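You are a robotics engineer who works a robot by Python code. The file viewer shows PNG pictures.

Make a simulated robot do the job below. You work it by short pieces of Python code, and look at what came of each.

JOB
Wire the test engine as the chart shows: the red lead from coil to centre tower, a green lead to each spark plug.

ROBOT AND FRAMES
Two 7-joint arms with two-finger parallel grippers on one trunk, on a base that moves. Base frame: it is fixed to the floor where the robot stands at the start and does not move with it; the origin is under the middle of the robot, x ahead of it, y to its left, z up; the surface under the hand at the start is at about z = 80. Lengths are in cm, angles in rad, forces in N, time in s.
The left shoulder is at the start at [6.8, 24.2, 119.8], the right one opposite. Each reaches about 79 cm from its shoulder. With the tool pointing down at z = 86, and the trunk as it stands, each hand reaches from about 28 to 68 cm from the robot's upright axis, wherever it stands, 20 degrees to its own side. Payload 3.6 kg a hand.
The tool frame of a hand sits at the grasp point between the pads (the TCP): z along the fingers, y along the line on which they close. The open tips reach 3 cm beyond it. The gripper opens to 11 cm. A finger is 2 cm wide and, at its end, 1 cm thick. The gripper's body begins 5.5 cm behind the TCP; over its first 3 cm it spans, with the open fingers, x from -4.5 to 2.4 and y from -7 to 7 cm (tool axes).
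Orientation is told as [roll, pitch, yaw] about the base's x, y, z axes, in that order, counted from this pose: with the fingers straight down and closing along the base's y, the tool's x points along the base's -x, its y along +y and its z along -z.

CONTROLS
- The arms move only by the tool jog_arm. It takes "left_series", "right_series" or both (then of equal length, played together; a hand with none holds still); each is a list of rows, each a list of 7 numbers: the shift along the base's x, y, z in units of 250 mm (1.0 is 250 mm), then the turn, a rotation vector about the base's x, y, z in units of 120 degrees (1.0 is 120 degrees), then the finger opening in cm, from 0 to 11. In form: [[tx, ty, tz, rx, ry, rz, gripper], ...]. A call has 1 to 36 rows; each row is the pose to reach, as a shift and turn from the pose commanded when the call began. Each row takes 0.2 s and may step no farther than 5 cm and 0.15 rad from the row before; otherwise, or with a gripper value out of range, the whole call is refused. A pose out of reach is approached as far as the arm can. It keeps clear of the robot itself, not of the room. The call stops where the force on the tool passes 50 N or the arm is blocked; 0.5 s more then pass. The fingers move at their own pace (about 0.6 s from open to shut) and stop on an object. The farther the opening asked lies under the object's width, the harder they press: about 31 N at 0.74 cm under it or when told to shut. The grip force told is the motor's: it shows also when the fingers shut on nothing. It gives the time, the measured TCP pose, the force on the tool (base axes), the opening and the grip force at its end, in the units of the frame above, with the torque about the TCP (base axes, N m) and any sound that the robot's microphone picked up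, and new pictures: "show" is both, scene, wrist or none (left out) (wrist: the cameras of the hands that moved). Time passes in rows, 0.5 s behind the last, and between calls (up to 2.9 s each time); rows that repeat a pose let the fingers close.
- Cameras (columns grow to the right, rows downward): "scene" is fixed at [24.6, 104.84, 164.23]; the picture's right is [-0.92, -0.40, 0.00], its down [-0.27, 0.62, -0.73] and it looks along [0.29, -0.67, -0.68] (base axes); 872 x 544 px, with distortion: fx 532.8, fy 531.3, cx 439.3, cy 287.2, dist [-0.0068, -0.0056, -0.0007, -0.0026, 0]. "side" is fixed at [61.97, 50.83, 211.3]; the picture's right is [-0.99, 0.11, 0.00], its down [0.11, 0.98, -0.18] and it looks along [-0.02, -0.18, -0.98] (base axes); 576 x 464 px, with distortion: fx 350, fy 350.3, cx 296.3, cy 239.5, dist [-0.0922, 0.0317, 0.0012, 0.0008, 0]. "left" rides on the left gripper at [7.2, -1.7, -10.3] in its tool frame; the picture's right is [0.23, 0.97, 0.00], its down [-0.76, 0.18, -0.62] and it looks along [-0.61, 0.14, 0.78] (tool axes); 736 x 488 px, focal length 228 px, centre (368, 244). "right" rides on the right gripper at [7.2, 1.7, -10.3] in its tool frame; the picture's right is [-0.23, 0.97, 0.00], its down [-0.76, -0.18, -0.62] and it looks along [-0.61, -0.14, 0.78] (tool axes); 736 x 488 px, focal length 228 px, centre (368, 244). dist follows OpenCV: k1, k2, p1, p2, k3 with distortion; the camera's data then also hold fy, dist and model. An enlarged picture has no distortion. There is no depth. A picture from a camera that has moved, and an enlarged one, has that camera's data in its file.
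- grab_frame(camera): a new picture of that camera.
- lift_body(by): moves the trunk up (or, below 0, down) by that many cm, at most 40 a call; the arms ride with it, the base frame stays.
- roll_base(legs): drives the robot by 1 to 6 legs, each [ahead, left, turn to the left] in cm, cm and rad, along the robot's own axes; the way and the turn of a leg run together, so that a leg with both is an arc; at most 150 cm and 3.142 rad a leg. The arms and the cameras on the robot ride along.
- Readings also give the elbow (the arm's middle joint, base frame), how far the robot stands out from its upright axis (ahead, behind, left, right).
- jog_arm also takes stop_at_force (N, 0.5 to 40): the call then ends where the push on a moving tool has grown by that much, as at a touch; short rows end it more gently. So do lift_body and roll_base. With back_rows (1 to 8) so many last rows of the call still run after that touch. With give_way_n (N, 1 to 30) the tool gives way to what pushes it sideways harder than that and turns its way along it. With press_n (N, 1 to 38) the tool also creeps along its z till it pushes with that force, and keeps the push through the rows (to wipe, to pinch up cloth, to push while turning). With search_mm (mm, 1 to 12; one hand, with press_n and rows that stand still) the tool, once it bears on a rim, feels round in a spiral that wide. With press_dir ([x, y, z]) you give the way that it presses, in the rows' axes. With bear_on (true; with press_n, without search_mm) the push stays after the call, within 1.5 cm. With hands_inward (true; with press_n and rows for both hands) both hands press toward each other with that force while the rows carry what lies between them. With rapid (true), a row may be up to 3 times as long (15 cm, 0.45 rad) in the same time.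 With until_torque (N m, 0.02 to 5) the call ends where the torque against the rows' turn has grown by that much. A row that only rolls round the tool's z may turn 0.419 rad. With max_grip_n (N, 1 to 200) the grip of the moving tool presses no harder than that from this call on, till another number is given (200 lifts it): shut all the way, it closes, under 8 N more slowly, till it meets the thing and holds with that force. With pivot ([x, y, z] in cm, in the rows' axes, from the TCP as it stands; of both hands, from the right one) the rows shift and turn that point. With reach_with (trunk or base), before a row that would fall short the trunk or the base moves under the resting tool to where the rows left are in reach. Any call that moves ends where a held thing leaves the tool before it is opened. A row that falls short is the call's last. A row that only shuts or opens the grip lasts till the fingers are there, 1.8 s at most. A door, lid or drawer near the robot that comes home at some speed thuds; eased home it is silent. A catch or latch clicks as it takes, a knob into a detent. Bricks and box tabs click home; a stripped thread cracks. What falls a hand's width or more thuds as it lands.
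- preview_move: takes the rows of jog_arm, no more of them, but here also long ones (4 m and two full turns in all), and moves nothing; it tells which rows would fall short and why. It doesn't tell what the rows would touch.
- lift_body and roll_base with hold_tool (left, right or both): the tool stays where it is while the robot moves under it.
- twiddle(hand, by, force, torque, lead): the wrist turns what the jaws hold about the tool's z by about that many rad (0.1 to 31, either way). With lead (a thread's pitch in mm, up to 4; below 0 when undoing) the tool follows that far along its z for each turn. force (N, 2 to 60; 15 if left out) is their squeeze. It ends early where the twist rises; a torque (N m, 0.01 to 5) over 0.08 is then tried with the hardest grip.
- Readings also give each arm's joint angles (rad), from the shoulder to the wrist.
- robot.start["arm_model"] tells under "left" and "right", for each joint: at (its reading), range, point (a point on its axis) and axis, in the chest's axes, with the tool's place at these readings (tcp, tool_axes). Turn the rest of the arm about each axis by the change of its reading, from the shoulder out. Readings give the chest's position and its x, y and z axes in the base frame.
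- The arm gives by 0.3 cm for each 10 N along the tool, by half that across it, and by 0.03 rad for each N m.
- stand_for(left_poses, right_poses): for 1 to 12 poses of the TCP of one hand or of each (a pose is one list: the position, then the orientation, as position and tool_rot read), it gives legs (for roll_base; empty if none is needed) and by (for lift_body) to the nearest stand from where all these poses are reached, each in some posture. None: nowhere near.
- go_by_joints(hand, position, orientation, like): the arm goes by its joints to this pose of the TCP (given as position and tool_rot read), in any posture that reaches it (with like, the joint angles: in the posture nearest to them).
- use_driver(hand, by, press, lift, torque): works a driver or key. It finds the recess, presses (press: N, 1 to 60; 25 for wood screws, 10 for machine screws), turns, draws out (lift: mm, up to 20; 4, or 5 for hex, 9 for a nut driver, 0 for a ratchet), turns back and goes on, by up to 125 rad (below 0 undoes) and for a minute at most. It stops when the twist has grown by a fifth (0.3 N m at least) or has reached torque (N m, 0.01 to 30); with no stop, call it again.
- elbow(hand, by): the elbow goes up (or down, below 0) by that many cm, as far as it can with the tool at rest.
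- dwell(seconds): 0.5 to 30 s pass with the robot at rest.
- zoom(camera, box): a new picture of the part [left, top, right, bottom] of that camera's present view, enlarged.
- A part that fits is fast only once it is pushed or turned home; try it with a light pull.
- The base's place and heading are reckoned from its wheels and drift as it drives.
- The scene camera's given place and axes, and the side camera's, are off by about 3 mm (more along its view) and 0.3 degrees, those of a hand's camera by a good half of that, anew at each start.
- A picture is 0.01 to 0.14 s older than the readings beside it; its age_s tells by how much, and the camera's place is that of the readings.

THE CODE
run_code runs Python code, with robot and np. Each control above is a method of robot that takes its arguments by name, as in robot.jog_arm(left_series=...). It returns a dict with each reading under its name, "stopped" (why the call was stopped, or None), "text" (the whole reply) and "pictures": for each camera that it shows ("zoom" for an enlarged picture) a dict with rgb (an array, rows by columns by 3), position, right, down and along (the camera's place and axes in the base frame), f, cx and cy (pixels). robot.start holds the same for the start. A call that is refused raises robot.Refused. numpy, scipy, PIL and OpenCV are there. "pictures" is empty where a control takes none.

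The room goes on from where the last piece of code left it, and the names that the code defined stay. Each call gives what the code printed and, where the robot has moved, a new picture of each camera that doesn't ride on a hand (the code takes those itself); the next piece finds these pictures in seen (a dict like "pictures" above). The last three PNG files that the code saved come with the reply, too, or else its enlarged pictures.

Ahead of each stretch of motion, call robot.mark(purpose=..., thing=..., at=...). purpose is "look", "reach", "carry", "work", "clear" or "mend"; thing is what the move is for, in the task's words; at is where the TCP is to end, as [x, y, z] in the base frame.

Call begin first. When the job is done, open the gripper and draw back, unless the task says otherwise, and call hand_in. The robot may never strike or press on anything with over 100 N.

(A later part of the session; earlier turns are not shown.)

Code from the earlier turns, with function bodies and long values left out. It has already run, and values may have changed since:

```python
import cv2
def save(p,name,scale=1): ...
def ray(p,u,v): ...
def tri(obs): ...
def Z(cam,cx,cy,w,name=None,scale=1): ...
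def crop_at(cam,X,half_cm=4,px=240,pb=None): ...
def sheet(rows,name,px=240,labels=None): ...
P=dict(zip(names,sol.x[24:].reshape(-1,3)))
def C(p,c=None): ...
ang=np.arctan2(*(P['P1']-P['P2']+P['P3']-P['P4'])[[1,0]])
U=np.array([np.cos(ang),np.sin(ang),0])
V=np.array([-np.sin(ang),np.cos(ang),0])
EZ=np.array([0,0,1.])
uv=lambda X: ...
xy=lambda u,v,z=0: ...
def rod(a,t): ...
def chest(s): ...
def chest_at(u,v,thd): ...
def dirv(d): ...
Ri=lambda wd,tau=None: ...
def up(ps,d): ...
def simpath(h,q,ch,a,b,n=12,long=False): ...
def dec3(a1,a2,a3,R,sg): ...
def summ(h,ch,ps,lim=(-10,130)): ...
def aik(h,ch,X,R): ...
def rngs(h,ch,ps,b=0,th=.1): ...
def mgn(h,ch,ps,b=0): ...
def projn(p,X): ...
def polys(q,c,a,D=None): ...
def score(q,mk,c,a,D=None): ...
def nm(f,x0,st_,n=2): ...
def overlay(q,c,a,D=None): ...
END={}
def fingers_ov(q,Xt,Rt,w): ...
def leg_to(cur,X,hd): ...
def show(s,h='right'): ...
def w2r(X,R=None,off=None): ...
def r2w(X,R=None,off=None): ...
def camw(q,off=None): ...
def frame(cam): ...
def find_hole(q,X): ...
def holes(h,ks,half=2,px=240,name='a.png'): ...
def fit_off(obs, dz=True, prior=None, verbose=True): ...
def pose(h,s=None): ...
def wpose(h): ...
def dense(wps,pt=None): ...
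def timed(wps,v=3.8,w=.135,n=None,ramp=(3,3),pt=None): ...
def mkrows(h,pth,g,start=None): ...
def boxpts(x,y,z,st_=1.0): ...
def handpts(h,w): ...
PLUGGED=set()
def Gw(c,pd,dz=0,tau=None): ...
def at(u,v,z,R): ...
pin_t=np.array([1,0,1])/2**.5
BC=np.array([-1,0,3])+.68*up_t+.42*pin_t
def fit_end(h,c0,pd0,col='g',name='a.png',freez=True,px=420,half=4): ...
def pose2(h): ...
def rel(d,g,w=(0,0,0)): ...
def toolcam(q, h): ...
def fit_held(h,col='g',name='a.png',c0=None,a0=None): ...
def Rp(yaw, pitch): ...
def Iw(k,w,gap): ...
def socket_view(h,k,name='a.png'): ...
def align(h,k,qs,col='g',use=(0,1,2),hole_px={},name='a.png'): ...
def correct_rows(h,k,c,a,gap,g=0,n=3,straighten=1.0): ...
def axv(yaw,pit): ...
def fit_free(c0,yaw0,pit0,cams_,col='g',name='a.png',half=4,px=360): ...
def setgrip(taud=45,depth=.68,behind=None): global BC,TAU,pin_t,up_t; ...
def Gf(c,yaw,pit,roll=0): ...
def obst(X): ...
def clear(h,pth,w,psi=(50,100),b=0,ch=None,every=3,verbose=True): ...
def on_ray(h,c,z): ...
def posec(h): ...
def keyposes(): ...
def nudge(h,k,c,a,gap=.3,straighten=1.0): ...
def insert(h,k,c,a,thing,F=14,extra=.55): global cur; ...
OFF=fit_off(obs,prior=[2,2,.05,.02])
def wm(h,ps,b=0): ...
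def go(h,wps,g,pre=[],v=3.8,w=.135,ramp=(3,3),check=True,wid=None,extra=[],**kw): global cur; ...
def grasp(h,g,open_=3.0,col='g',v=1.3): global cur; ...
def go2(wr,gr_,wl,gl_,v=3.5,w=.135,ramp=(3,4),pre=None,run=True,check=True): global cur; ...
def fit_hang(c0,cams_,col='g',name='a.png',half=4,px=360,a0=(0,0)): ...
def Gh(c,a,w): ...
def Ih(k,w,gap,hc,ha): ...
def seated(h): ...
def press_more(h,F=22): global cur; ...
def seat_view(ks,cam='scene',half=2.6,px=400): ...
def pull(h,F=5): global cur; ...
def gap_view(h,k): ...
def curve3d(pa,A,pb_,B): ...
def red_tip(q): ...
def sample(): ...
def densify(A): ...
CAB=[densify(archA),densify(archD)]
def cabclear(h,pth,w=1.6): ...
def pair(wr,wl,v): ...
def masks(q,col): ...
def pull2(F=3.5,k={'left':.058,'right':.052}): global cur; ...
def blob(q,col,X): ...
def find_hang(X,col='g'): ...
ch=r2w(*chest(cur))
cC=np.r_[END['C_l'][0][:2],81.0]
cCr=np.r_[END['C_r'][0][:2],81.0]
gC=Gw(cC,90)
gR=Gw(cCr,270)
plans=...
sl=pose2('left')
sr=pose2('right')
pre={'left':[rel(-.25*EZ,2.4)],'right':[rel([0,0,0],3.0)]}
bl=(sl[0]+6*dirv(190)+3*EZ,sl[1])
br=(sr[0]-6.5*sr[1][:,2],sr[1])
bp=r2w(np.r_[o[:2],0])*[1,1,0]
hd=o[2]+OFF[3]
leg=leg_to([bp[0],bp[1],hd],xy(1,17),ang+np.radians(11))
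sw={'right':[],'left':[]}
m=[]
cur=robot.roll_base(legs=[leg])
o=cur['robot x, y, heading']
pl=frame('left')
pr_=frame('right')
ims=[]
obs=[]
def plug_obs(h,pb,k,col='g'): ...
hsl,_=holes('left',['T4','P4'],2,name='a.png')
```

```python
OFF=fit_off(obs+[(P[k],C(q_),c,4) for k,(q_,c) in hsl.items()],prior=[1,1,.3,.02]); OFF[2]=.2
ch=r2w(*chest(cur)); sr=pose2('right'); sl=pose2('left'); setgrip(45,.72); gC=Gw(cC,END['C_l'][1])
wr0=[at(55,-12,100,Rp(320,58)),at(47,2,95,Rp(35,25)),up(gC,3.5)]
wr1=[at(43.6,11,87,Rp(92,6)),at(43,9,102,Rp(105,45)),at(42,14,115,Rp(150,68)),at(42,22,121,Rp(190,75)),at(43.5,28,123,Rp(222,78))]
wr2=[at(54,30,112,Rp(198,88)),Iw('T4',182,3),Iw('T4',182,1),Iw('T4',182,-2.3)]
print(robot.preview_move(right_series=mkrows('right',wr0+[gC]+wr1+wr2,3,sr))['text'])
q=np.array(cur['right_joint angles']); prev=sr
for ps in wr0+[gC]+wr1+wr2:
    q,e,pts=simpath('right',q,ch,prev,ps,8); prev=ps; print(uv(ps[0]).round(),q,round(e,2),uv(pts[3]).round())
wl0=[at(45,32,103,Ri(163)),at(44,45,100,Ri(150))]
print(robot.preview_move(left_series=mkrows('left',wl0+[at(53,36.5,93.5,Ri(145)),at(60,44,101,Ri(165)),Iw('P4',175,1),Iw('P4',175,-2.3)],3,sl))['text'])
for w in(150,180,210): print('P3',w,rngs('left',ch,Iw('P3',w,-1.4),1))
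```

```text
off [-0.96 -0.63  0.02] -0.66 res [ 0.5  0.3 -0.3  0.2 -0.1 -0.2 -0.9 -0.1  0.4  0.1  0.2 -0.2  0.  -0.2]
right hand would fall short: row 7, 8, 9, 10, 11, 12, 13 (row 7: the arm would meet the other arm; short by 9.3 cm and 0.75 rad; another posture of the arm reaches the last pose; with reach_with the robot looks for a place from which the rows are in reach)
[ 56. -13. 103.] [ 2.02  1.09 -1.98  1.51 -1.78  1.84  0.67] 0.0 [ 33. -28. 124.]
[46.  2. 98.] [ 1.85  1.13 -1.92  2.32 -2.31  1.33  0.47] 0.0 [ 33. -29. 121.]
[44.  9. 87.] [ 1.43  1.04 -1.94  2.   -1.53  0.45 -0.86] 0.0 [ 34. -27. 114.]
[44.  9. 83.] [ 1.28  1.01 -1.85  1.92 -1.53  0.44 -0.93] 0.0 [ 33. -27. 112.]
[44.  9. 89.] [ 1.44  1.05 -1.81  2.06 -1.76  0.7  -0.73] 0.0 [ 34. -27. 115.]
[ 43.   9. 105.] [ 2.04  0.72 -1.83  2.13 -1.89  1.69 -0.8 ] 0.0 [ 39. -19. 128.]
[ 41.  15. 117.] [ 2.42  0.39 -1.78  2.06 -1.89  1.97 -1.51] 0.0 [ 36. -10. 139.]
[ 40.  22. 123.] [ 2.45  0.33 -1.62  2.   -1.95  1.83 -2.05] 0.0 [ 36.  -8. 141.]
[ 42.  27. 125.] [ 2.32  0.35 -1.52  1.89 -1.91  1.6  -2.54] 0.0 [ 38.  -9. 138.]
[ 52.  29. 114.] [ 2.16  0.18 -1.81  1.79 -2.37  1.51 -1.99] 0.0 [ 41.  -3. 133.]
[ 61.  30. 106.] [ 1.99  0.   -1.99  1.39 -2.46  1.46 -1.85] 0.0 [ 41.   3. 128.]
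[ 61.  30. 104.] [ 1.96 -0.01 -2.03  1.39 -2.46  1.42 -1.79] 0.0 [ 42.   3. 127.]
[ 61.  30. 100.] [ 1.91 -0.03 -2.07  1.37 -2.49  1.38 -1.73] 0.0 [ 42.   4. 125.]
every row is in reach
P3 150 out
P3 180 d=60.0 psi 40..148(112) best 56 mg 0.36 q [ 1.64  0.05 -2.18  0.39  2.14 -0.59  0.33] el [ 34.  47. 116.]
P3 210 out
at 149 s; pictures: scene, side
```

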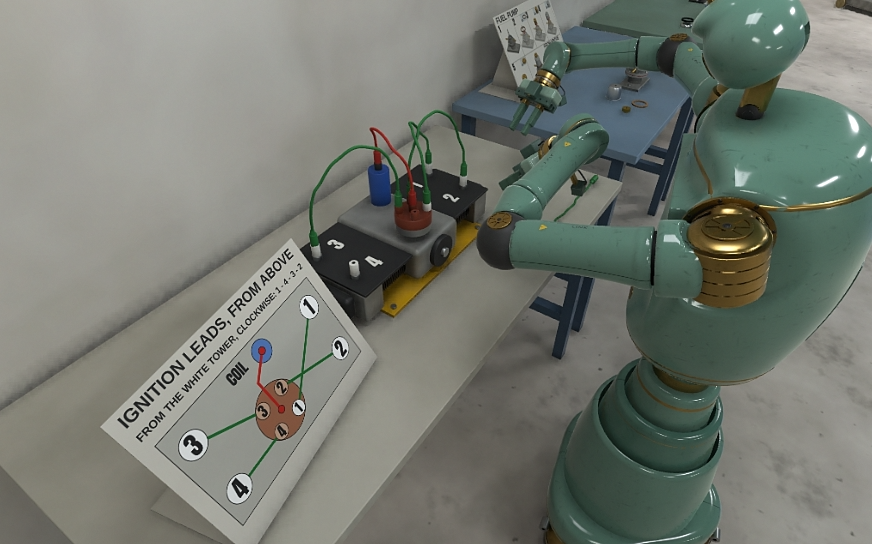

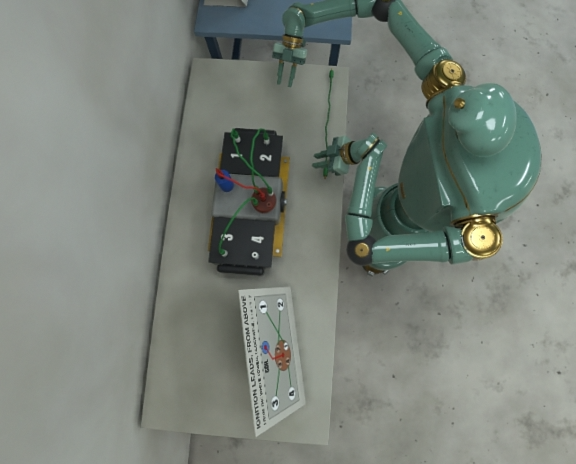

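```python
R_=wr0+[gC]+wr1+[wr1[-1]]+wr2; L_=wl0+[wl0[-1]]*7+[at(53,36.5,93.5,Ri(145)),at(60,44,101,Ri(165)),Iw('P4',172,3),Iw('P4',172,1),Iw('P4',172,-2.3)]
r=robot.preview_move(right_series=mkrows('right',R_,3,sr),left_series=mkrows('left',L_,3,sl))['text']; print(r)
dm,cm_=pair(wr0,wl0,3.5)
if 'every row' in r and cm_>3:
    robot.mark(purpose='reach',thing='green lead for spark plug 4',at=w2r(gC[0]).tolist())
    if go2(wr0,3.0,wl0,(2.4,5)):
        c1,pd1=fit_end('right',cC,90)
```

```text
every row is in reach
horiz [33. 34. 34. 35. 36. 37. 37. 38. 38. 38. 39. 38. 38. 38. 37. 37. 37. 36.
 36. 35. 35. 34. 34. 34. 34. 34. 34. 34. 34. 34.]
vert [ -4.  -4.  -3.  -3.  -3.  -3.  -3.  -3.  -3.  -3.  -3.  -3.  -4.  -4.
  -5.  -5.  -5.  -6.  -6.  -7.  -8.  -9. -10. -11. -12. -13. -14. -15.
 -15. -16.]
[18.8 18.8 18.7 18.6 18.6 18.5 18.4 17.9 17.2 17.  16.8 16.1 15.6 15.5
 15.9 16.6 16.5 15.9 15.7 15.8 16.3 17.  17.8 17.9 17.8 17.8 17.8 17.8
 17.6 17.5]
[18.8 18.6 18.3 18.1 17.9 17.8 17.7 17.7 17.7 17.8 18.  18.2 18.5 18.8
 19.2 19.6 20.1 20.6 21.1 21.5 22.  22.5 23.  23.5 24.1 24.6 25.2 25.7
 26.  26.2]
30 rows {'fing': (3.58, 'table', 29), 'body': (8.18, 'table', 29), 'cam': (16.89, 'deck', 29), 'wrist': (14.04, 'table', 29), 'fore': (14.84, 'table', 29)}
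30 rows {'fing': (14.19, 'T1', 5), 'body': (20.0, 'T1', 1), 'cam': (22.84, 'table', 29), 'wrist': (28.78, 'T1', 2), 'fore': (27.98, 'T1', 0)}
hand to hand 28.0
t 155.8 stop None | uv [44.8   9.83 86.25] F [0.3, -0.5, -0.1] w 3.03 gf 0.1 
 q [1.555, 1.014, -2.098, 2.002, -1.419, 0.365, -0.89] elbow [ 36.39 -26.34 115.64] chest [  6.75  17.99 120.  ]
t 155.8 stop None | uv [ 42.81  46.66 101.42] F [-0.2, -0.7, -0.3] w 5.08 gf 0.0 
 q [1.117, 1.227, -1.094, 2.302, 1.37, -1.049, 0.691] elbow [  9.36  72.12 113.81] chest [  6.75  17.99 120.  ]
boot [43.41 11.   80.93] 90.1 expected [43.62 10.96 81.  ] 90
at 156 s; pictures: scene, side, a.png
```

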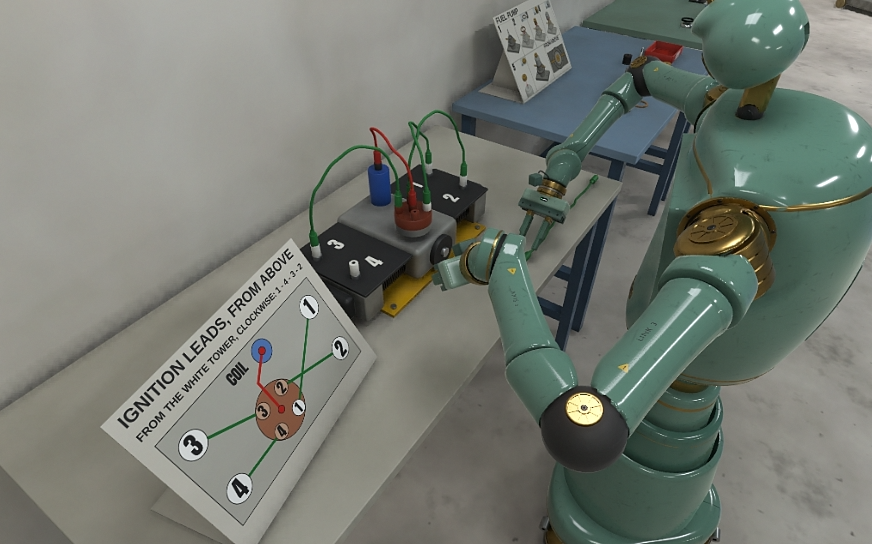

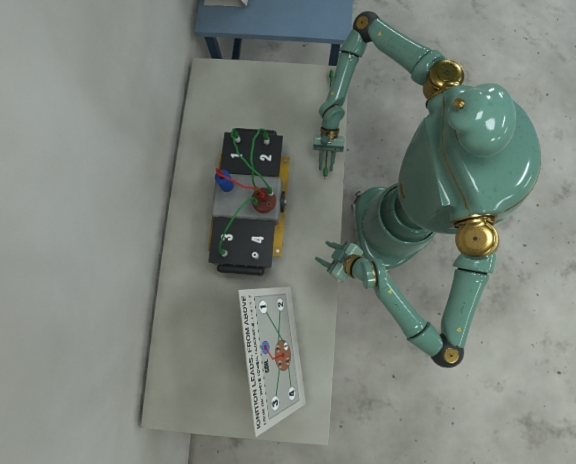

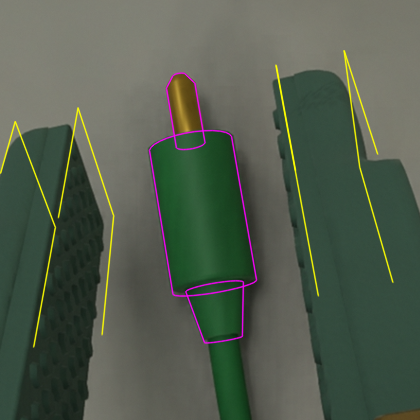

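```python
hc,ha=grasp('right',Gw(np.r_[c1[:2],81.0]-.05*V+.08*U,pd1)); BCr=BC.copy()
wr1=[at(43.5,10,87,Rp(92,6)),at(42,7,102,Rp(103,45)),at(40.5,11,115,Rp(145,68)),at(40.5,20,121.5,Rp(188,75)),at(42.5,27,123,Rp(220,78))]
if 1.4<cur['right_grip_width']<1.7 and np.linalg.norm(hc-BC)<.4:
    robot.mark(purpose='carry',thing='green lead for spark plug 4',at=w2r(wr1[-1][0]).tolist())
    go('right',wr1,0,v=3.0,w=.125,ramp=(3,6))
```

```text
t 157.5 stop None | uv [44.63  9.8  82.9 ] F [-0.2, -1.1, -0.9] w 1.53 gf 31.4 
 q [1.447, 0.979, -2.066, 1.927, -1.375, 0.321, -0.97] elbow [ 36.67 -25.63 113.55] chest [  6.75  17.98 120.  ]
at [43.59  9.23 83.14] aim [43.49  9.17 83.11]
held: along -0.03 side 0.01 up 0.02 | yaw -0.2 pitch -0.8 deg
29 rows {'fing': (1.08, 'table', 0), 'body': (5.77, 'table', 0), 'cam': (15.54, 'deck', 0), 'wrist': (11.69, 'table', 0), 'fore': (12.49, 'table', 0)}
t 163.9 stop None | uv [ 42.05  26.22 125.06] F [-0.6, 0.0, -0.2] w 1.53 gf 31.1 
 q [2.541, 0.363, -1.716, 1.948, -1.688, 1.379, -2.428] elbow [ 35.3   -9.18 141.75] chest [  6.74  17.99 120.01]
at 164 s; pictures: scene, side, a.png
```

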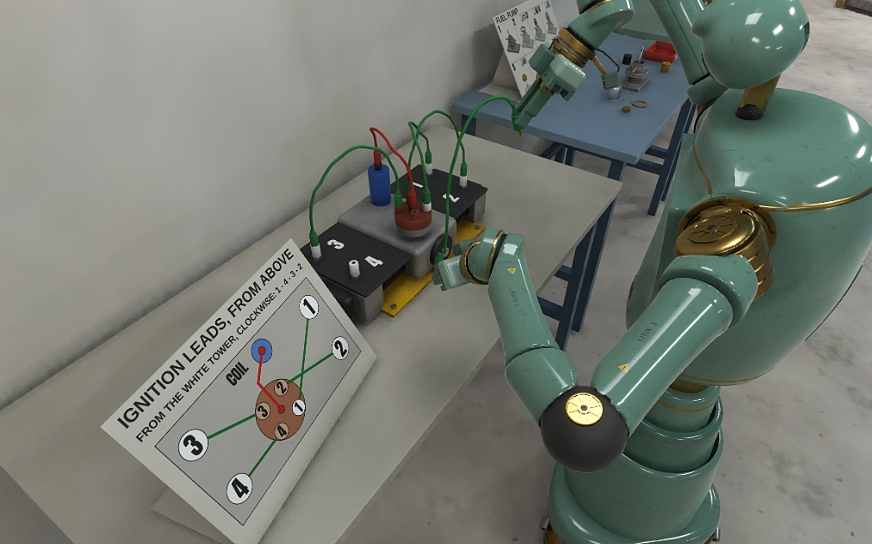

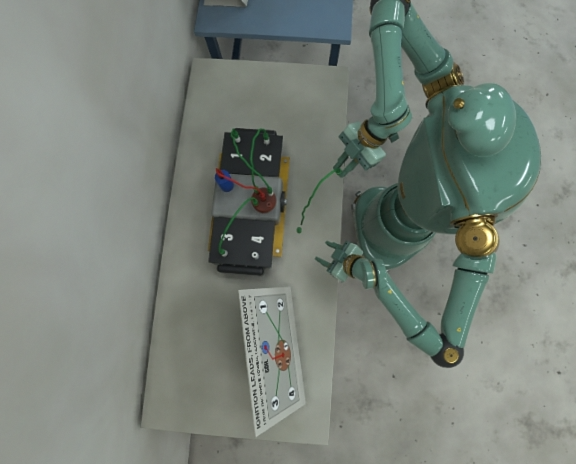

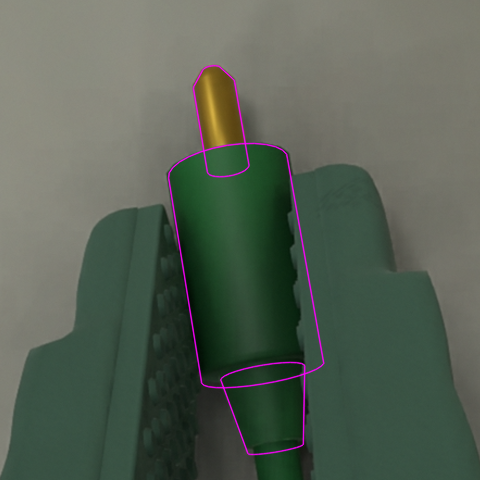

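```python
save(frame('left'),'b.png',1.2); t=Z('side',290,215,150,'c.png',1.5)
cH,aH=find_hang(xy(52.5,35,93.3))
```

```text
Traceback (most recent call last):
  File "code97", line 2, in <module>
    cH,aH=find_hang(xy(52.5,35,93.3))
          ~~~~~~~~~^^^^^^^^^^^^^^^^^^
  File "code85", line 8, in find_hang
    c0,r=tri([(ql,*blob(ql,col,X)),(qs_,*blob(qs_,col,X))]); print(uv(c0),r)
                                         ~~~~^^^^^^^^^^^
  File "code85", line 5, in blob
    return min(cen[1:],key=lambda c:np.linalg.norm(c-c0))
ValueError: min() iterable argument is empty
at 167 s; pictures: b.png, c.png
```

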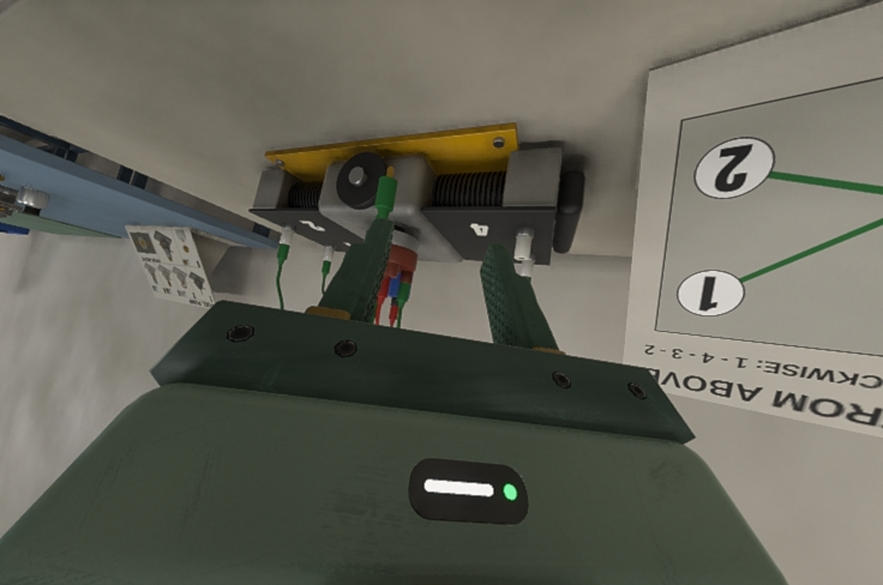

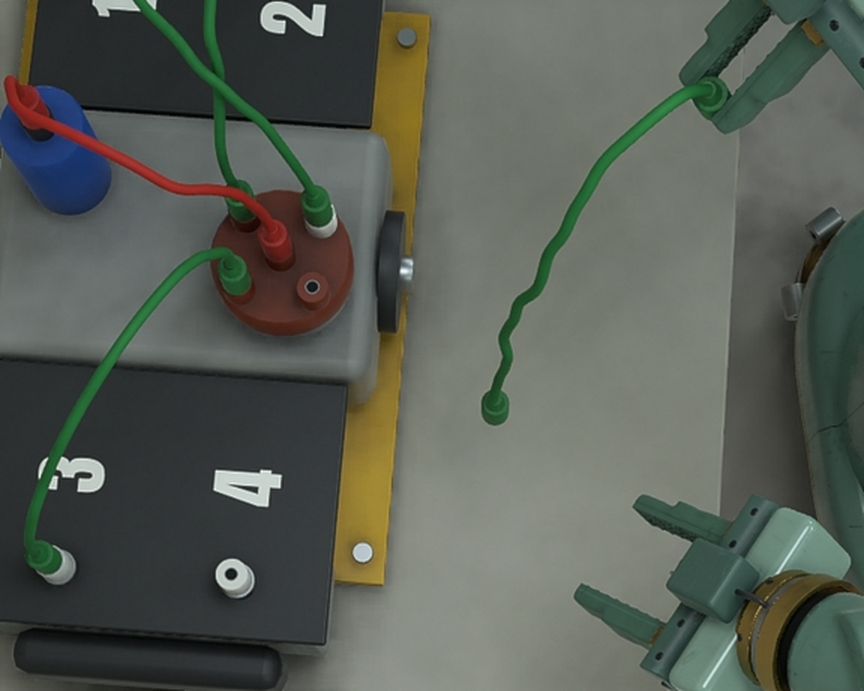

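```python
c0,r=tri([(camw(C(frame('left'))),386/1.2,192/1.2),(C(t,'side'),495/1.5,408/1.5)]); print(uv(c0),r)
setgrip(45,.8); g=Gh(c0,-EZ,143)
robot.mark(purpose='reach',thing='hanging end of the green lead for spark plug 4',at=w2r(g[0]).tolist())
if r[0]<.8: go('left',[(g[0]+3.5*dirv(143)+.5*EZ,g[1])],5.0)
def find_left(X):
    ql=camw(C(crop_at('left',w2r(X),4.5,360,frame('left')))); o,d=ray(ql,*blob(ql,'g',X)); return fit_hang(o+d*((X-o)@d),['left'],half=3.3,px=480)
cL0,aL0=find_left(c0)
```

```text
[51.59 35.4  91.99] [0.06, 0.06]
6 rows {'fing': (9.4, 'pulley', 5), 'body': (16.2, 'deck', 5), 'cam': (14.41, 'table', 5), 'wrist': (21.7, 'table', 5), 'fore': (22.5, 'table', 5)}
t 168.7 stop None | uv [48.07 39.23 94.12] F [0.5, 0.2, -0.5] w 5.08 gf 0.1 
 q [1.044, 0.894, -1.185, 2.058, 1.203, -1.005, 0.572] elbow [ 17.03  67.82 107.32] chest [  6.75  17.99 120.01]
boot [51.26 35.83 92.71] axis [-0.01  0.   -1.  ]
at 169 s; pictures: scene, side, a.png
```

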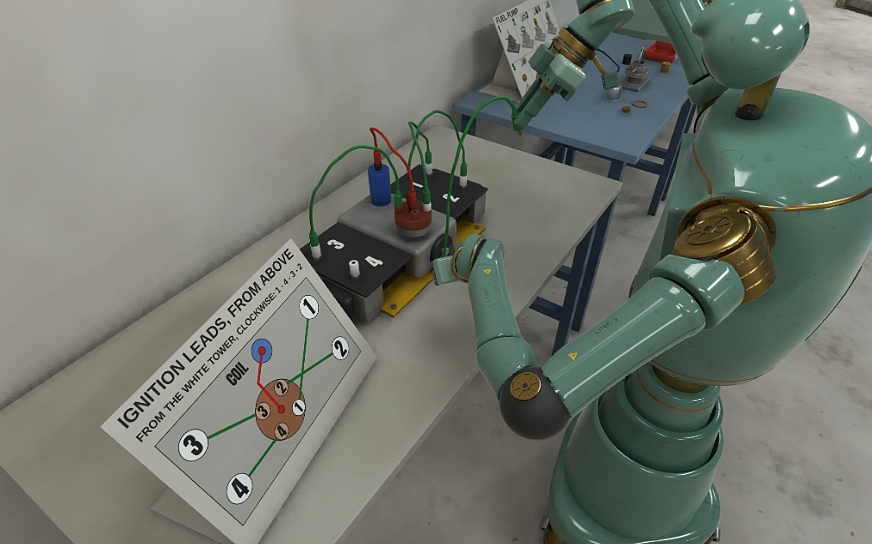

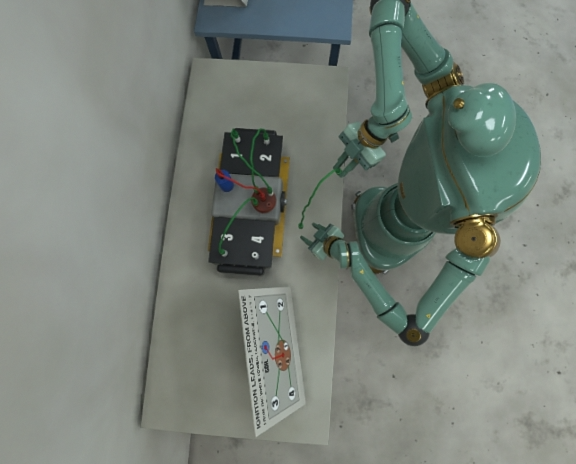

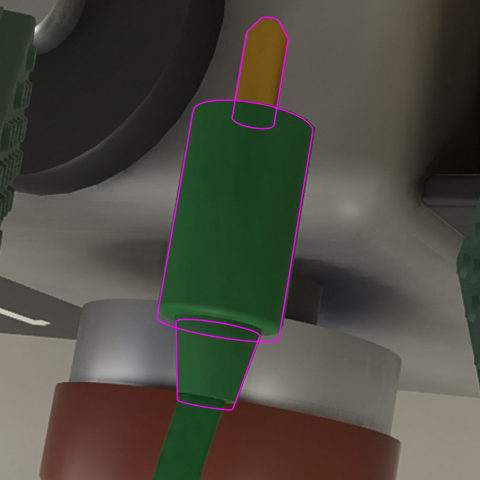

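```python
cL,aL=find_left(c0); sheet([[overlay(C(crop_at(cm,cL,3.5,360)),cL,aL) for cm in('side','scene')]],'b.png',360)
```

```text
boot [51.55 35.64 92.59] axis [-0.02  0.01 -1.  ]
at 169 s; pictures: a.png, b.png
```

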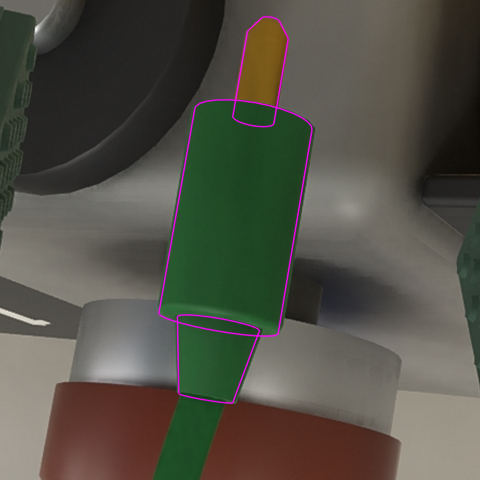

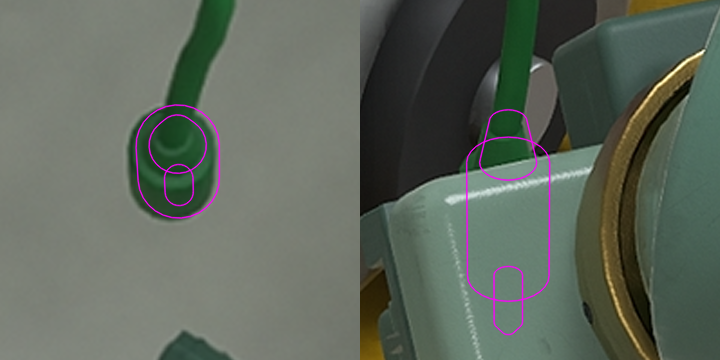

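```python
hcl,hal=grasp('left',Gh(cL*.85+cL0*.15-.08*EZ,aL,143),open_=4.0)
hc,ha=fit_held('right',name=None,c0=BCr)
archB=np.array([P['T1']+4*EZ,xy(63.3,24.8,106),xy(65.5,22,111),xy(68,19,113)]); CAB.append(densify(archB))
tr=Ih('T4',178,1.2,hc,ha); tl=Ih('P4',172,1.2,hcl,hal)
wr=[at(52,29,114,Rp(200,86)),at(61.8,30.3,105.5,Ri(180)),tr]
wl=[at(54.5,41,98,Ri(152)),at(62,46.5,101,Ri(168)),at(66.3,47,99.5,Ri(172)),tl]
dm,cm_=pair(wr,wl,2.8)
r=robot.preview_move(right_series=mkrows('right',wr+[up(tr,-3.3)],0),left_series=mkrows('left',wl[1:]+[up(tl,-3.3)],0))['text']; print(r)
if 'every row' in r and 1.4<cur['left_grip_width']<1.7 and dm<36 and cm_>.7 and ha@pin_t>.98 and hal@pin_t>.98:
    robot.mark(purpose='carry',thing='green lead to tower 4 and spark plug 4',at=w2r(tr[0]).tolist())
    if go2(wr,0,wl,0,v=2.8):
        qs,pb=socket_view('left','P4','a.png'); cl,al=align('left','P4',qs,name='a.png')
        qsr,pb=socket_view('right','T4','b.png'); cr,ar=align('right','T4',qsr,name='b.png')
```

```text
t 170.4 stop None | uv [50.69 37.52 94.1 ] F [-1.1, 0.0, 0.0] w 1.56 gf 30.8 
 q [1.093, 0.78, -1.201, 1.96, 1.222, -1.077, 0.602] elbow [ 19.51  65.75 107.05] chest [  6.75  17.99 120.01]
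at [49.95 36.79 94.37] aim [49.93 36.87 94.36]
held: along -0.07 side -0.02 up 0.02 | yaw -0.0 pitch -1.0 deg
held: along 0.06 side 0.00 up -0.08 | yaw -1.3 pitch 4.6 deg
horiz [13. 12. 13. 13. 14. 15. 15. 16. 17. 17. 17. 17. 17. 17.]
vert [29. 27. 24. 21. 18. 15. 12. 10.  8.  7.  6.  5.  5.  5.]
[24.1 22.6 20.2 17.9 15.6 13.2 10.9  8.7  6.5  4.7  3.1  2.3  1.9  1.8]
[16.7 16.4 16.1 16.  15.6 15.2 15.  14.9 14.6 13.1 11.5 11.2 11.4 11.6]
every row is in reach
14 rows {'fing': (1.32, 'TC', 13), 'body': (8.02, 'T1', 13), 'cam': (14.81, 'T4', 13), 'wrist': (16.16, 'T1', 13), 'fore': (16.75, 'T1', 13)}
14 rows {'fing': (2.89, 'P4', 13), 'body': (7.07, 'chart', 13), 'cam': (13.86, 'deck', 13), 'wrist': (14.63, 'chart', 13), 'fore': (15.43, 'chart', 13)}
hand to hand 7.0
t 173.8 stop None | uv [ 61.27  31.06 103.39] F [-0.4, -0.3, -0.4] w 1.53 gf 30.4 
 q [2.086, -0.12, -2.218, 1.408, -2.36, 1.326, -1.543] elbow [ 40.66   6.28 129.44] chest [  6.75  18.   120.02]
t 173.8 stop None | uv [65.04 48.14 98.57] F [1.3, -0.4, -0.5] w 1.56 gf 30.6 
 q [1.295, 0.595, -1.154, 1.421, 1.19, -1.157, 0.81] elbow [ 25.62  62.1  110.21] chest [  6.75  18.   120.02]
 cam 0 hole [219.1 145.2] shift [-0.09 -0.07 -0.16]
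tip - hole (u,v,z) [-0.02 -0.12  0.82] tilt deg [ 0.59 -3.09] | in tool: along 0.15 side -0.05 up -0.13
 cam 0 hole [208.5 156.5] shift [-0.11 -0.1  -0.22]
tip - hole (u,v,z) [-0.61  0.05  0.87] tilt deg [-7.26  2.71] | in tool: along 0.35 side -0.08 up 0.07
at 174 s; pictures: scene, side, a.png, b.png
```

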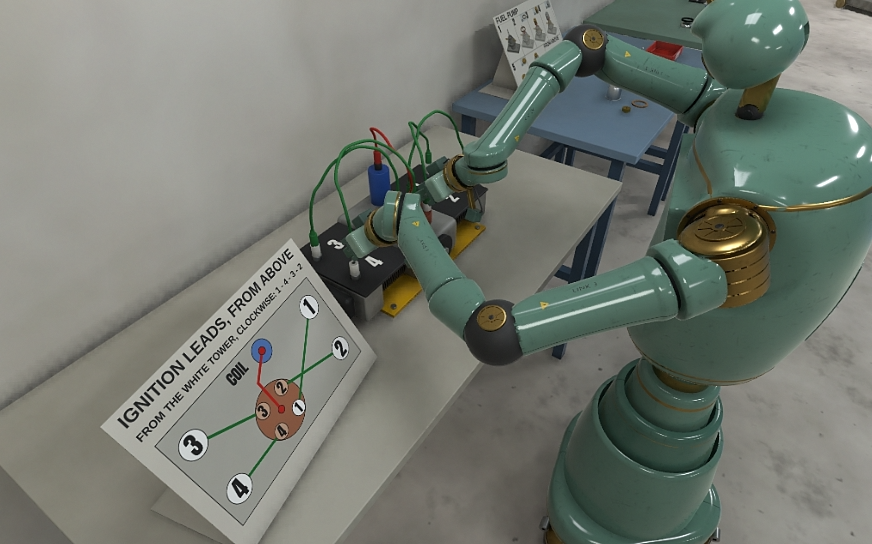

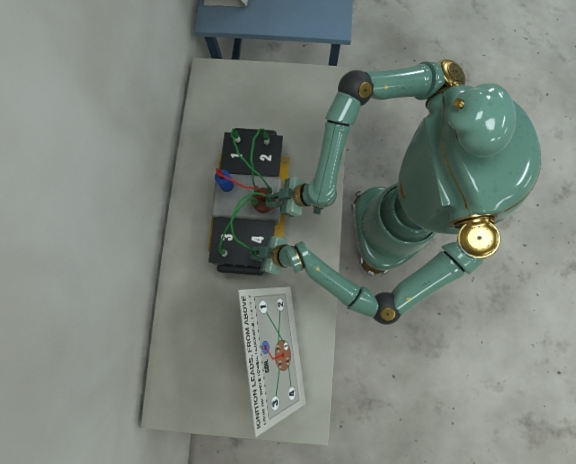

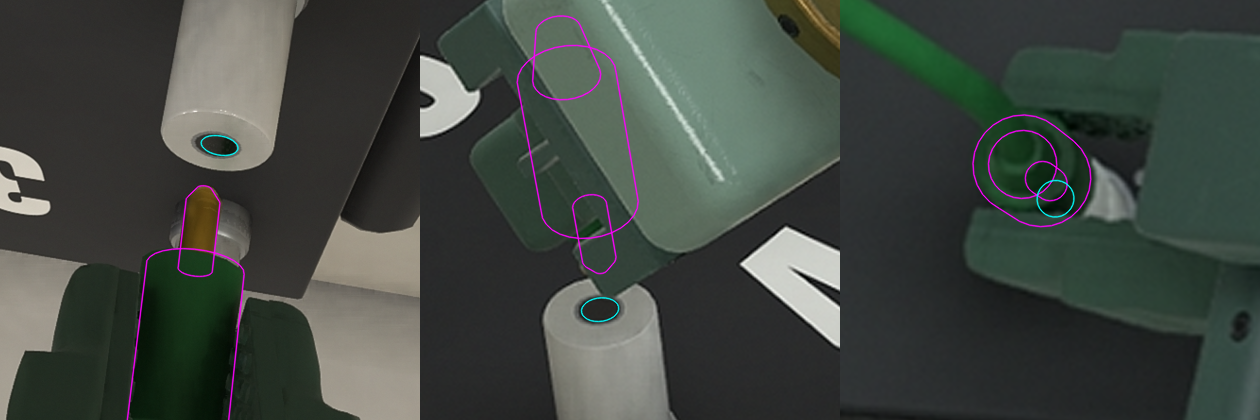

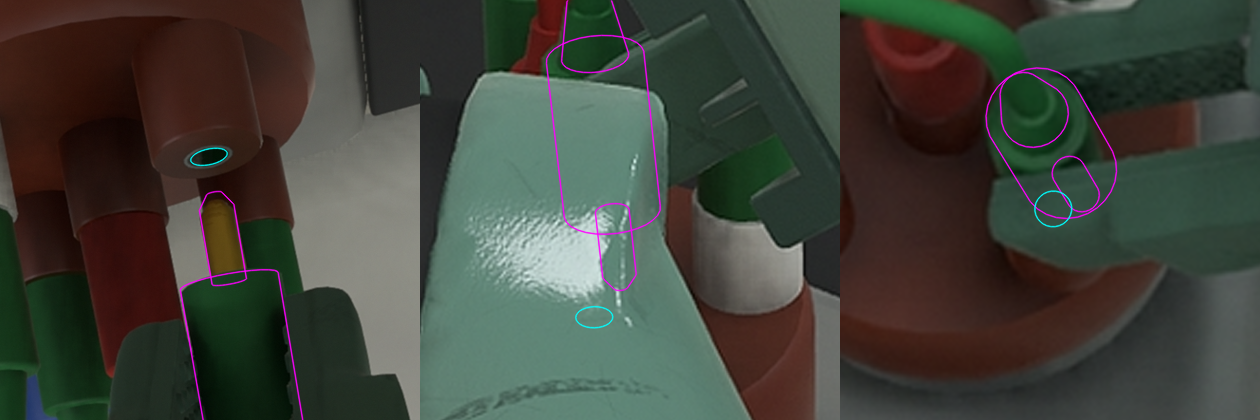

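```python
def gam(q): return dict(q,rgb=np.clip((q['rgb']/255.)**.6*300,0,255).astype(np.uint8))
X=P['T4']+3.2*EZ; pr_=frame('right'); pl=frame('left')
Q4=[camw(C(crop_at('right',w2r(X),4.2,600,pr_))),C(crop_at('scene',P['T4']+5.5*EZ,2.5,600)),C(crop_at('side',P['T4']+4.5*EZ,2.5,600))]
X=P['P4']+3.2*EZ
Q5=[camw(C(crop_at('left',w2r(X),4.2,600,pl))),camw(C(crop_at('right',w2r(X),4.2,600,pr_))),C(crop_at('side',P['P4']+4.5*EZ,2.5,600))]
Q4.append(camw(C(crop_at('left',w2r(P['T4']+3.2*EZ),4.2,600,pl))))
sheet([[gam(q) for q in Q4[:2]],[gam(q) for q in Q4[2:]]],'a.png',600); sheet([[gam(q) for q in Q5[:2]],[gam(Q5[2])]],'b.png',600)
```

```text
Traceback (most recent call last):
  File "code101", line 6, in <module>
    Q4.append(camw(C(crop_at('left',w2r(P['T4']+3.2*EZ),4.2,600,pl))))
                   ~^^^^^^^^^^^^^^^^^^^^^^^^^^^^^^^^^^^^^^^^^^^^^^^^
  File "code9", line 2, in C
    return corr(p,CE[c or p.get('cam') or camname(p)])
                          ^^^^^
AttributeError: 'NoneType' object has no attribute 'get'
at 174 s; pictures: 706_zoom.png, 707_zoom.png, 708_zoom.png
```

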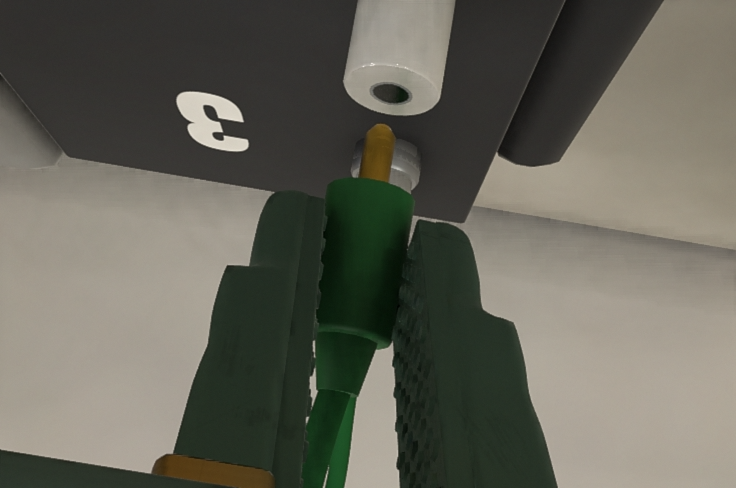

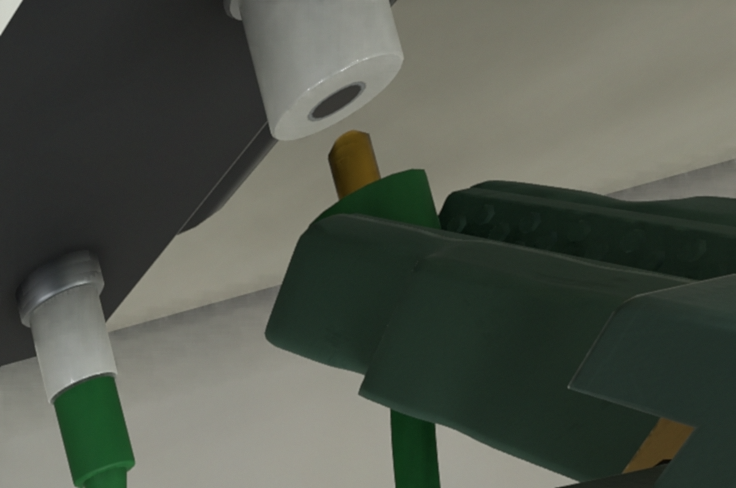

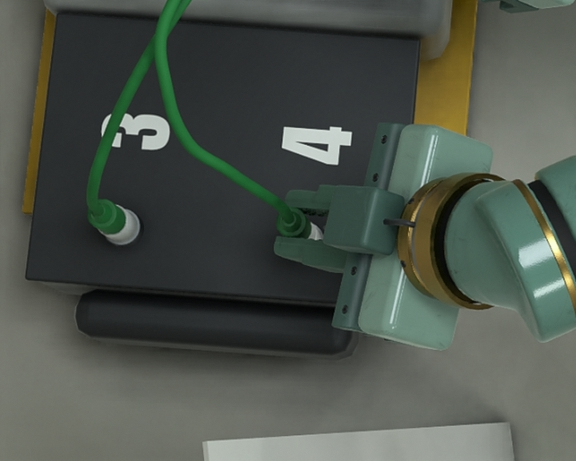

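```python
def shifted(q,k,c=None):
    c=find_hole(q,P[k]) if c is None else c; o,d=ray(q,*c); e=P[k]-o; sh=e-d*(e@d); print('hole',np.round(c,1),'shift',uv(sh)); return dict(q,position=q['position']+sh)
def fit_multi(Q,c0,a0=(0,0),name='a.png',px=600,ign=None):
    mk=[masks(q,'g') for q in Q]; ax=lambda x:np.array([x[3],x[4],-1])/np.sqrt(1+x[3]**2+x[4]**2)
    for i,poly in (ign or []):
        m=cv2.fillPoly(np.zeros(mk[i][0].shape,np.uint8),[np.array(poly,np.int32)],1)>0; mk[i][0][m]=-1
    x=nm(lambda x:-sum(score(q,m,x[:3],ax(x)) for q,m in zip(Q,mk)),[*c0,*a0],[.2,.2,.2,.05,.05],3); c,a=x[:3],ax(x)
    ims=[overlay(gam(q),c,a) for q in Q]; sheet([ims[:2],ims[2:]] if len(ims)>2 else [ims],name,px); return c,a
Q=[shifted(Q5[0],'P4'),shifted(Q5[1],'P4'),Q5[2]]
cl,al=fit_multi(Q,cl); print(uv(cl+2.8*al-P['P4']),np.degrees(uv(al)[:2]))
sheet([[gam(q) for q in Q4[:2]],[gam(Q4[2])]],'b.png',600)
```

```text
hole [330.9  95.7] shift [-0.12 -0.05 -0.23]
hole [256.1 107.9] shift [-0.11 -0.03 -0.23]
[-0.08 -0.06  0.74] [-0.55 -0.06]
at 174 s; pictures: a.png, b.png
```

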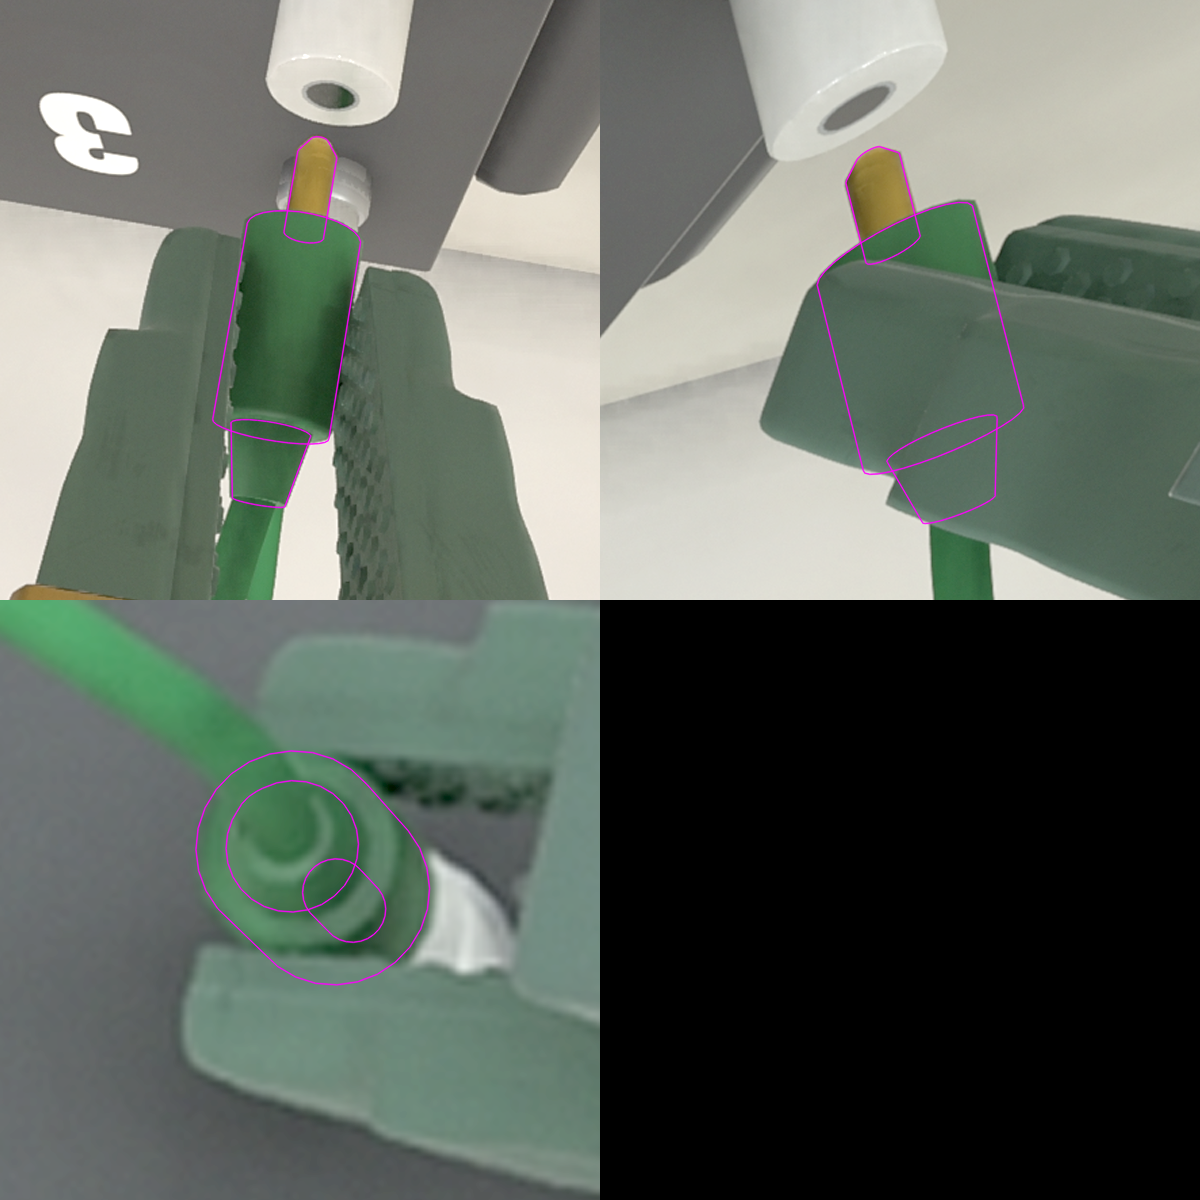

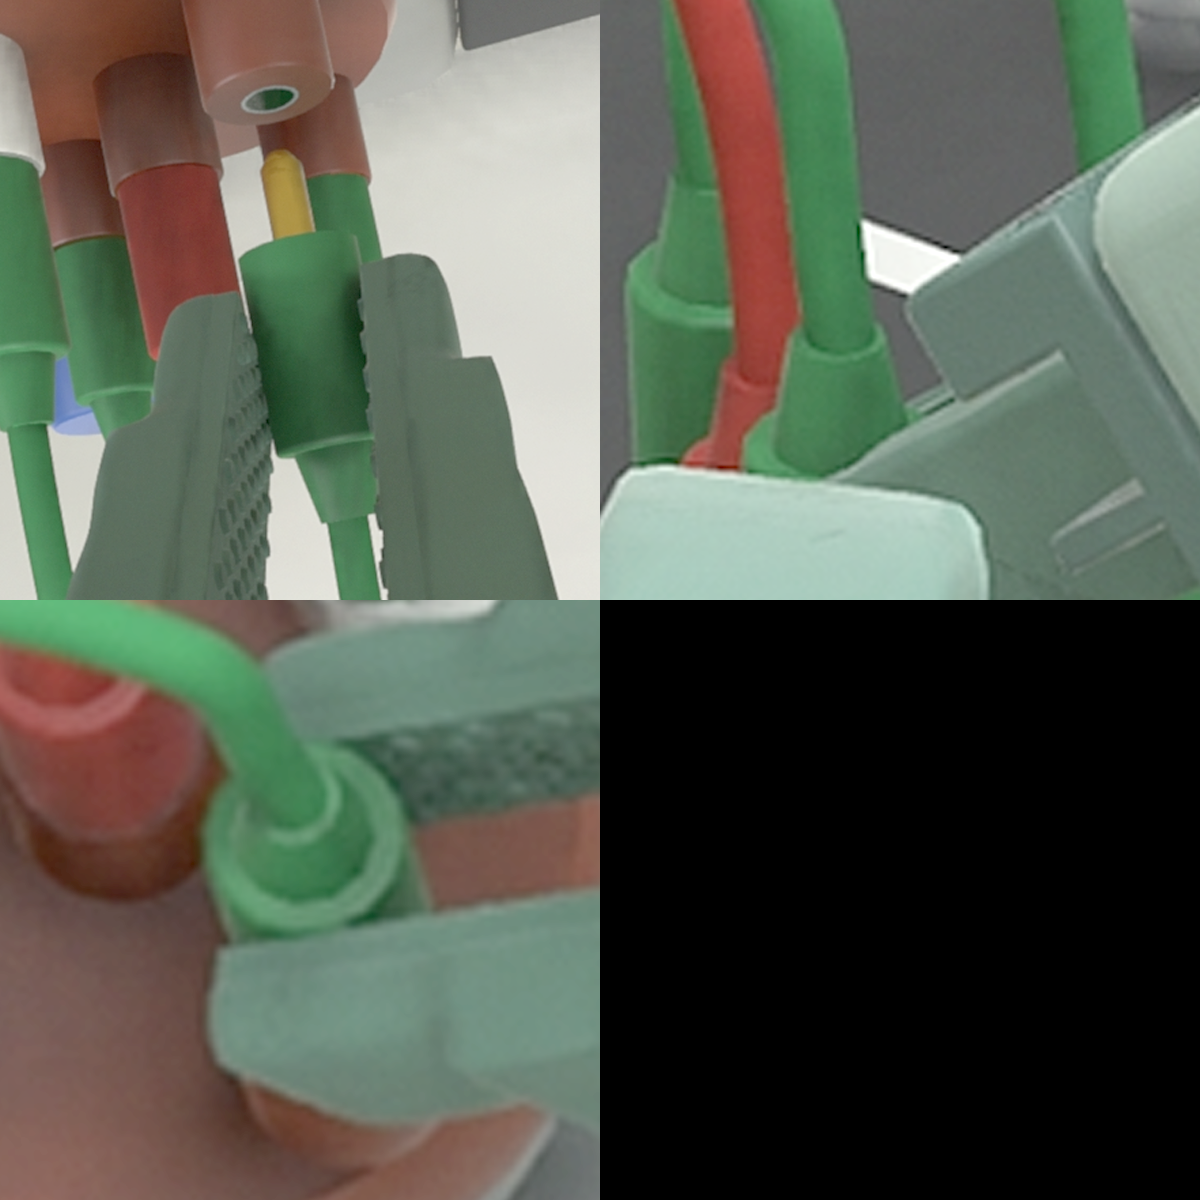

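```python
insert('left','P4',cl,al,'green lead into spark plug 4',F=26,extra=.95)
if seated('left'):
    PLUGGED.add('P4'); pull('left',3.5)
sheet([[gap_view('left','P4'),gap_view('right','P3')]],'a.png',400)
```

```text
t 177.7 stop None | uv [65.07 48.11 96.2 ] F [0.2, 0.6, 12.9] w 1.56 gf 30.8 
 q [1.25, 0.585, -1.155, 1.393, 1.131, -1.091, 0.789] elbow [ 25.55  61.52 108.8 ] chest [  6.66  17.9  120.01]
went 2.37 need 2.14 heard snap
pull 0.82 [-1.9, 1.6, -2.7] 0.06 None
at 179 s; pictures: scene, side, a.png
```

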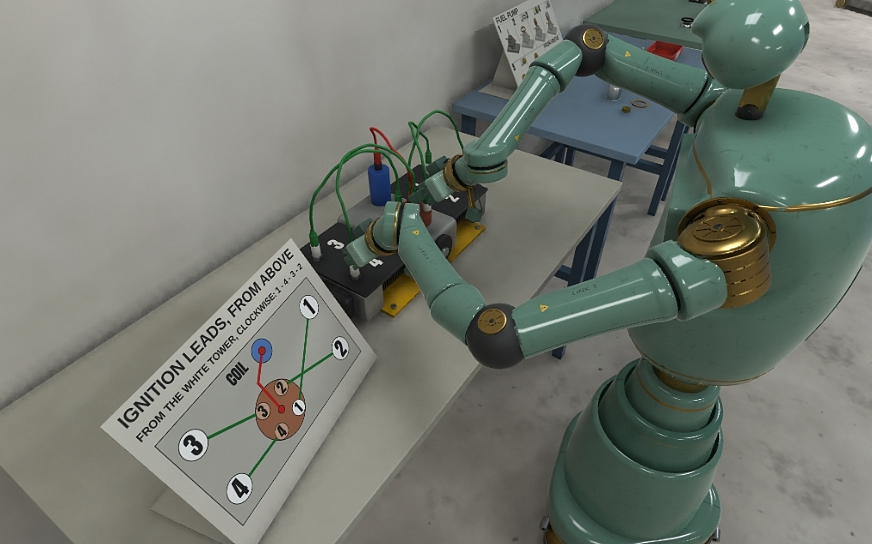

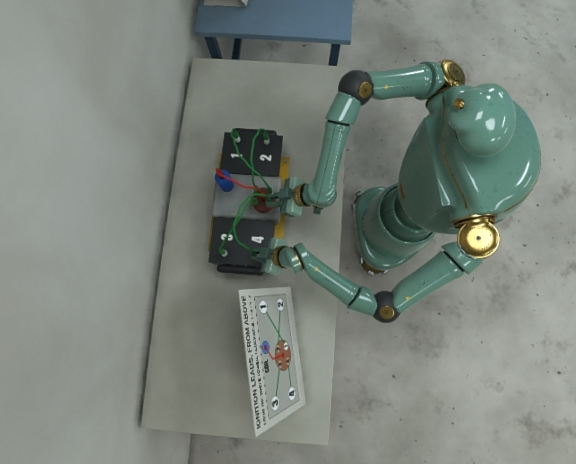

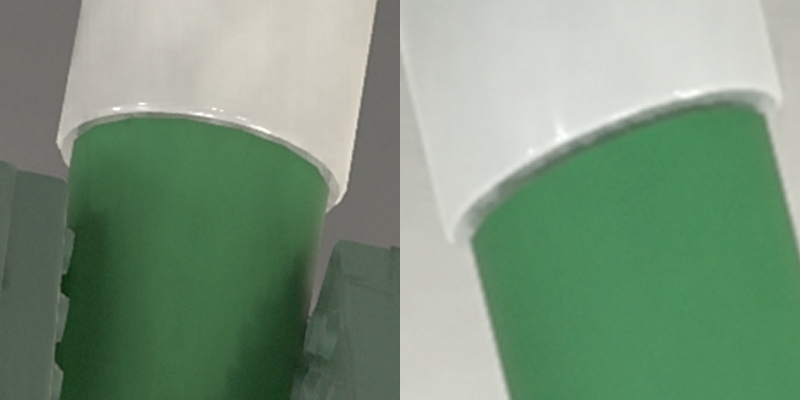

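```python
print(wpose('left'), wpose('right'))
print(uv(wpose('left')[0]), uv(wpose('right')[0]))
print(cur['text'])
```

```text
(array([72.32, 34.29, 96.53]), array([[-0.69,  0.32,  0.65],
       [ 0.23,  0.95, -0.22],
       [-0.69, -0.  , -0.72]])) (array([ 65.1 ,  18.54, 103.58]), array([[-0.63,  0.22,  0.74],
       [ 0.16,  0.98, -0.15],
       [-0.76,  0.02, -0.65]]))
[64.59 47.26 96.53] [ 60.46  30.44 103.58]
clock: 178.6
left_position: [73.05, 34.96, 96.33]
left_tool_rot: [-0.006, -0.763, -0.309]
left_force: [-1.9, 1.6, -2.7]
left_torque: [-0.01, 0.04, 0.02]
left_grip_width: 1.56
left_gripper_force: 31.0
left_joint angles: [1.258, 0.581, -1.157, 1.391, 1.152, -1.112, 0.789]
left_elbow: [36.92, 55.48, 108.54]
right_position: [66.01, 19.13, 103.38]
right_tool_rot: [0.033, -0.863, -0.236]
right_force: [-0.9, -0.2, -0.7]
right_torque: [-0.01, 0.02, -0.03]
right_grip_width: 1.53
right_gripper_force: 31.0
right_joint angles: [2.087, -0.12, -2.218, 1.407, -2.356, 1.328, -1.546]
right_elbow: [41.12, -1.47, 129.44]
left joints allow a turn about the tool's z of: [4.014, -3.142]
trunk travel left (down, up): [-31.4, 44.9]
robot x, y, heading: [5.52, 16.21, 0.012]
stands out: [71.4, 31.8, 46.8, 30.1]
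chest position: [10.0, 16.43, 120.03]
chest axes: [[0.9907, 0.0116, -0.1359], [-0.0117, 0.9999, -0.0003], [0.1359, 0.0019, 0.9907]]
at 179 s; pictures: none, as the robot has not moved
```

```python
from PIL import Image
for n in ['scene','side','left']:
    p=frame(n); Image.fromarray(p['rgb']).save(n+'.png')
```

```text
at 179 s; pictures: scene.png, side.png, left.png
```

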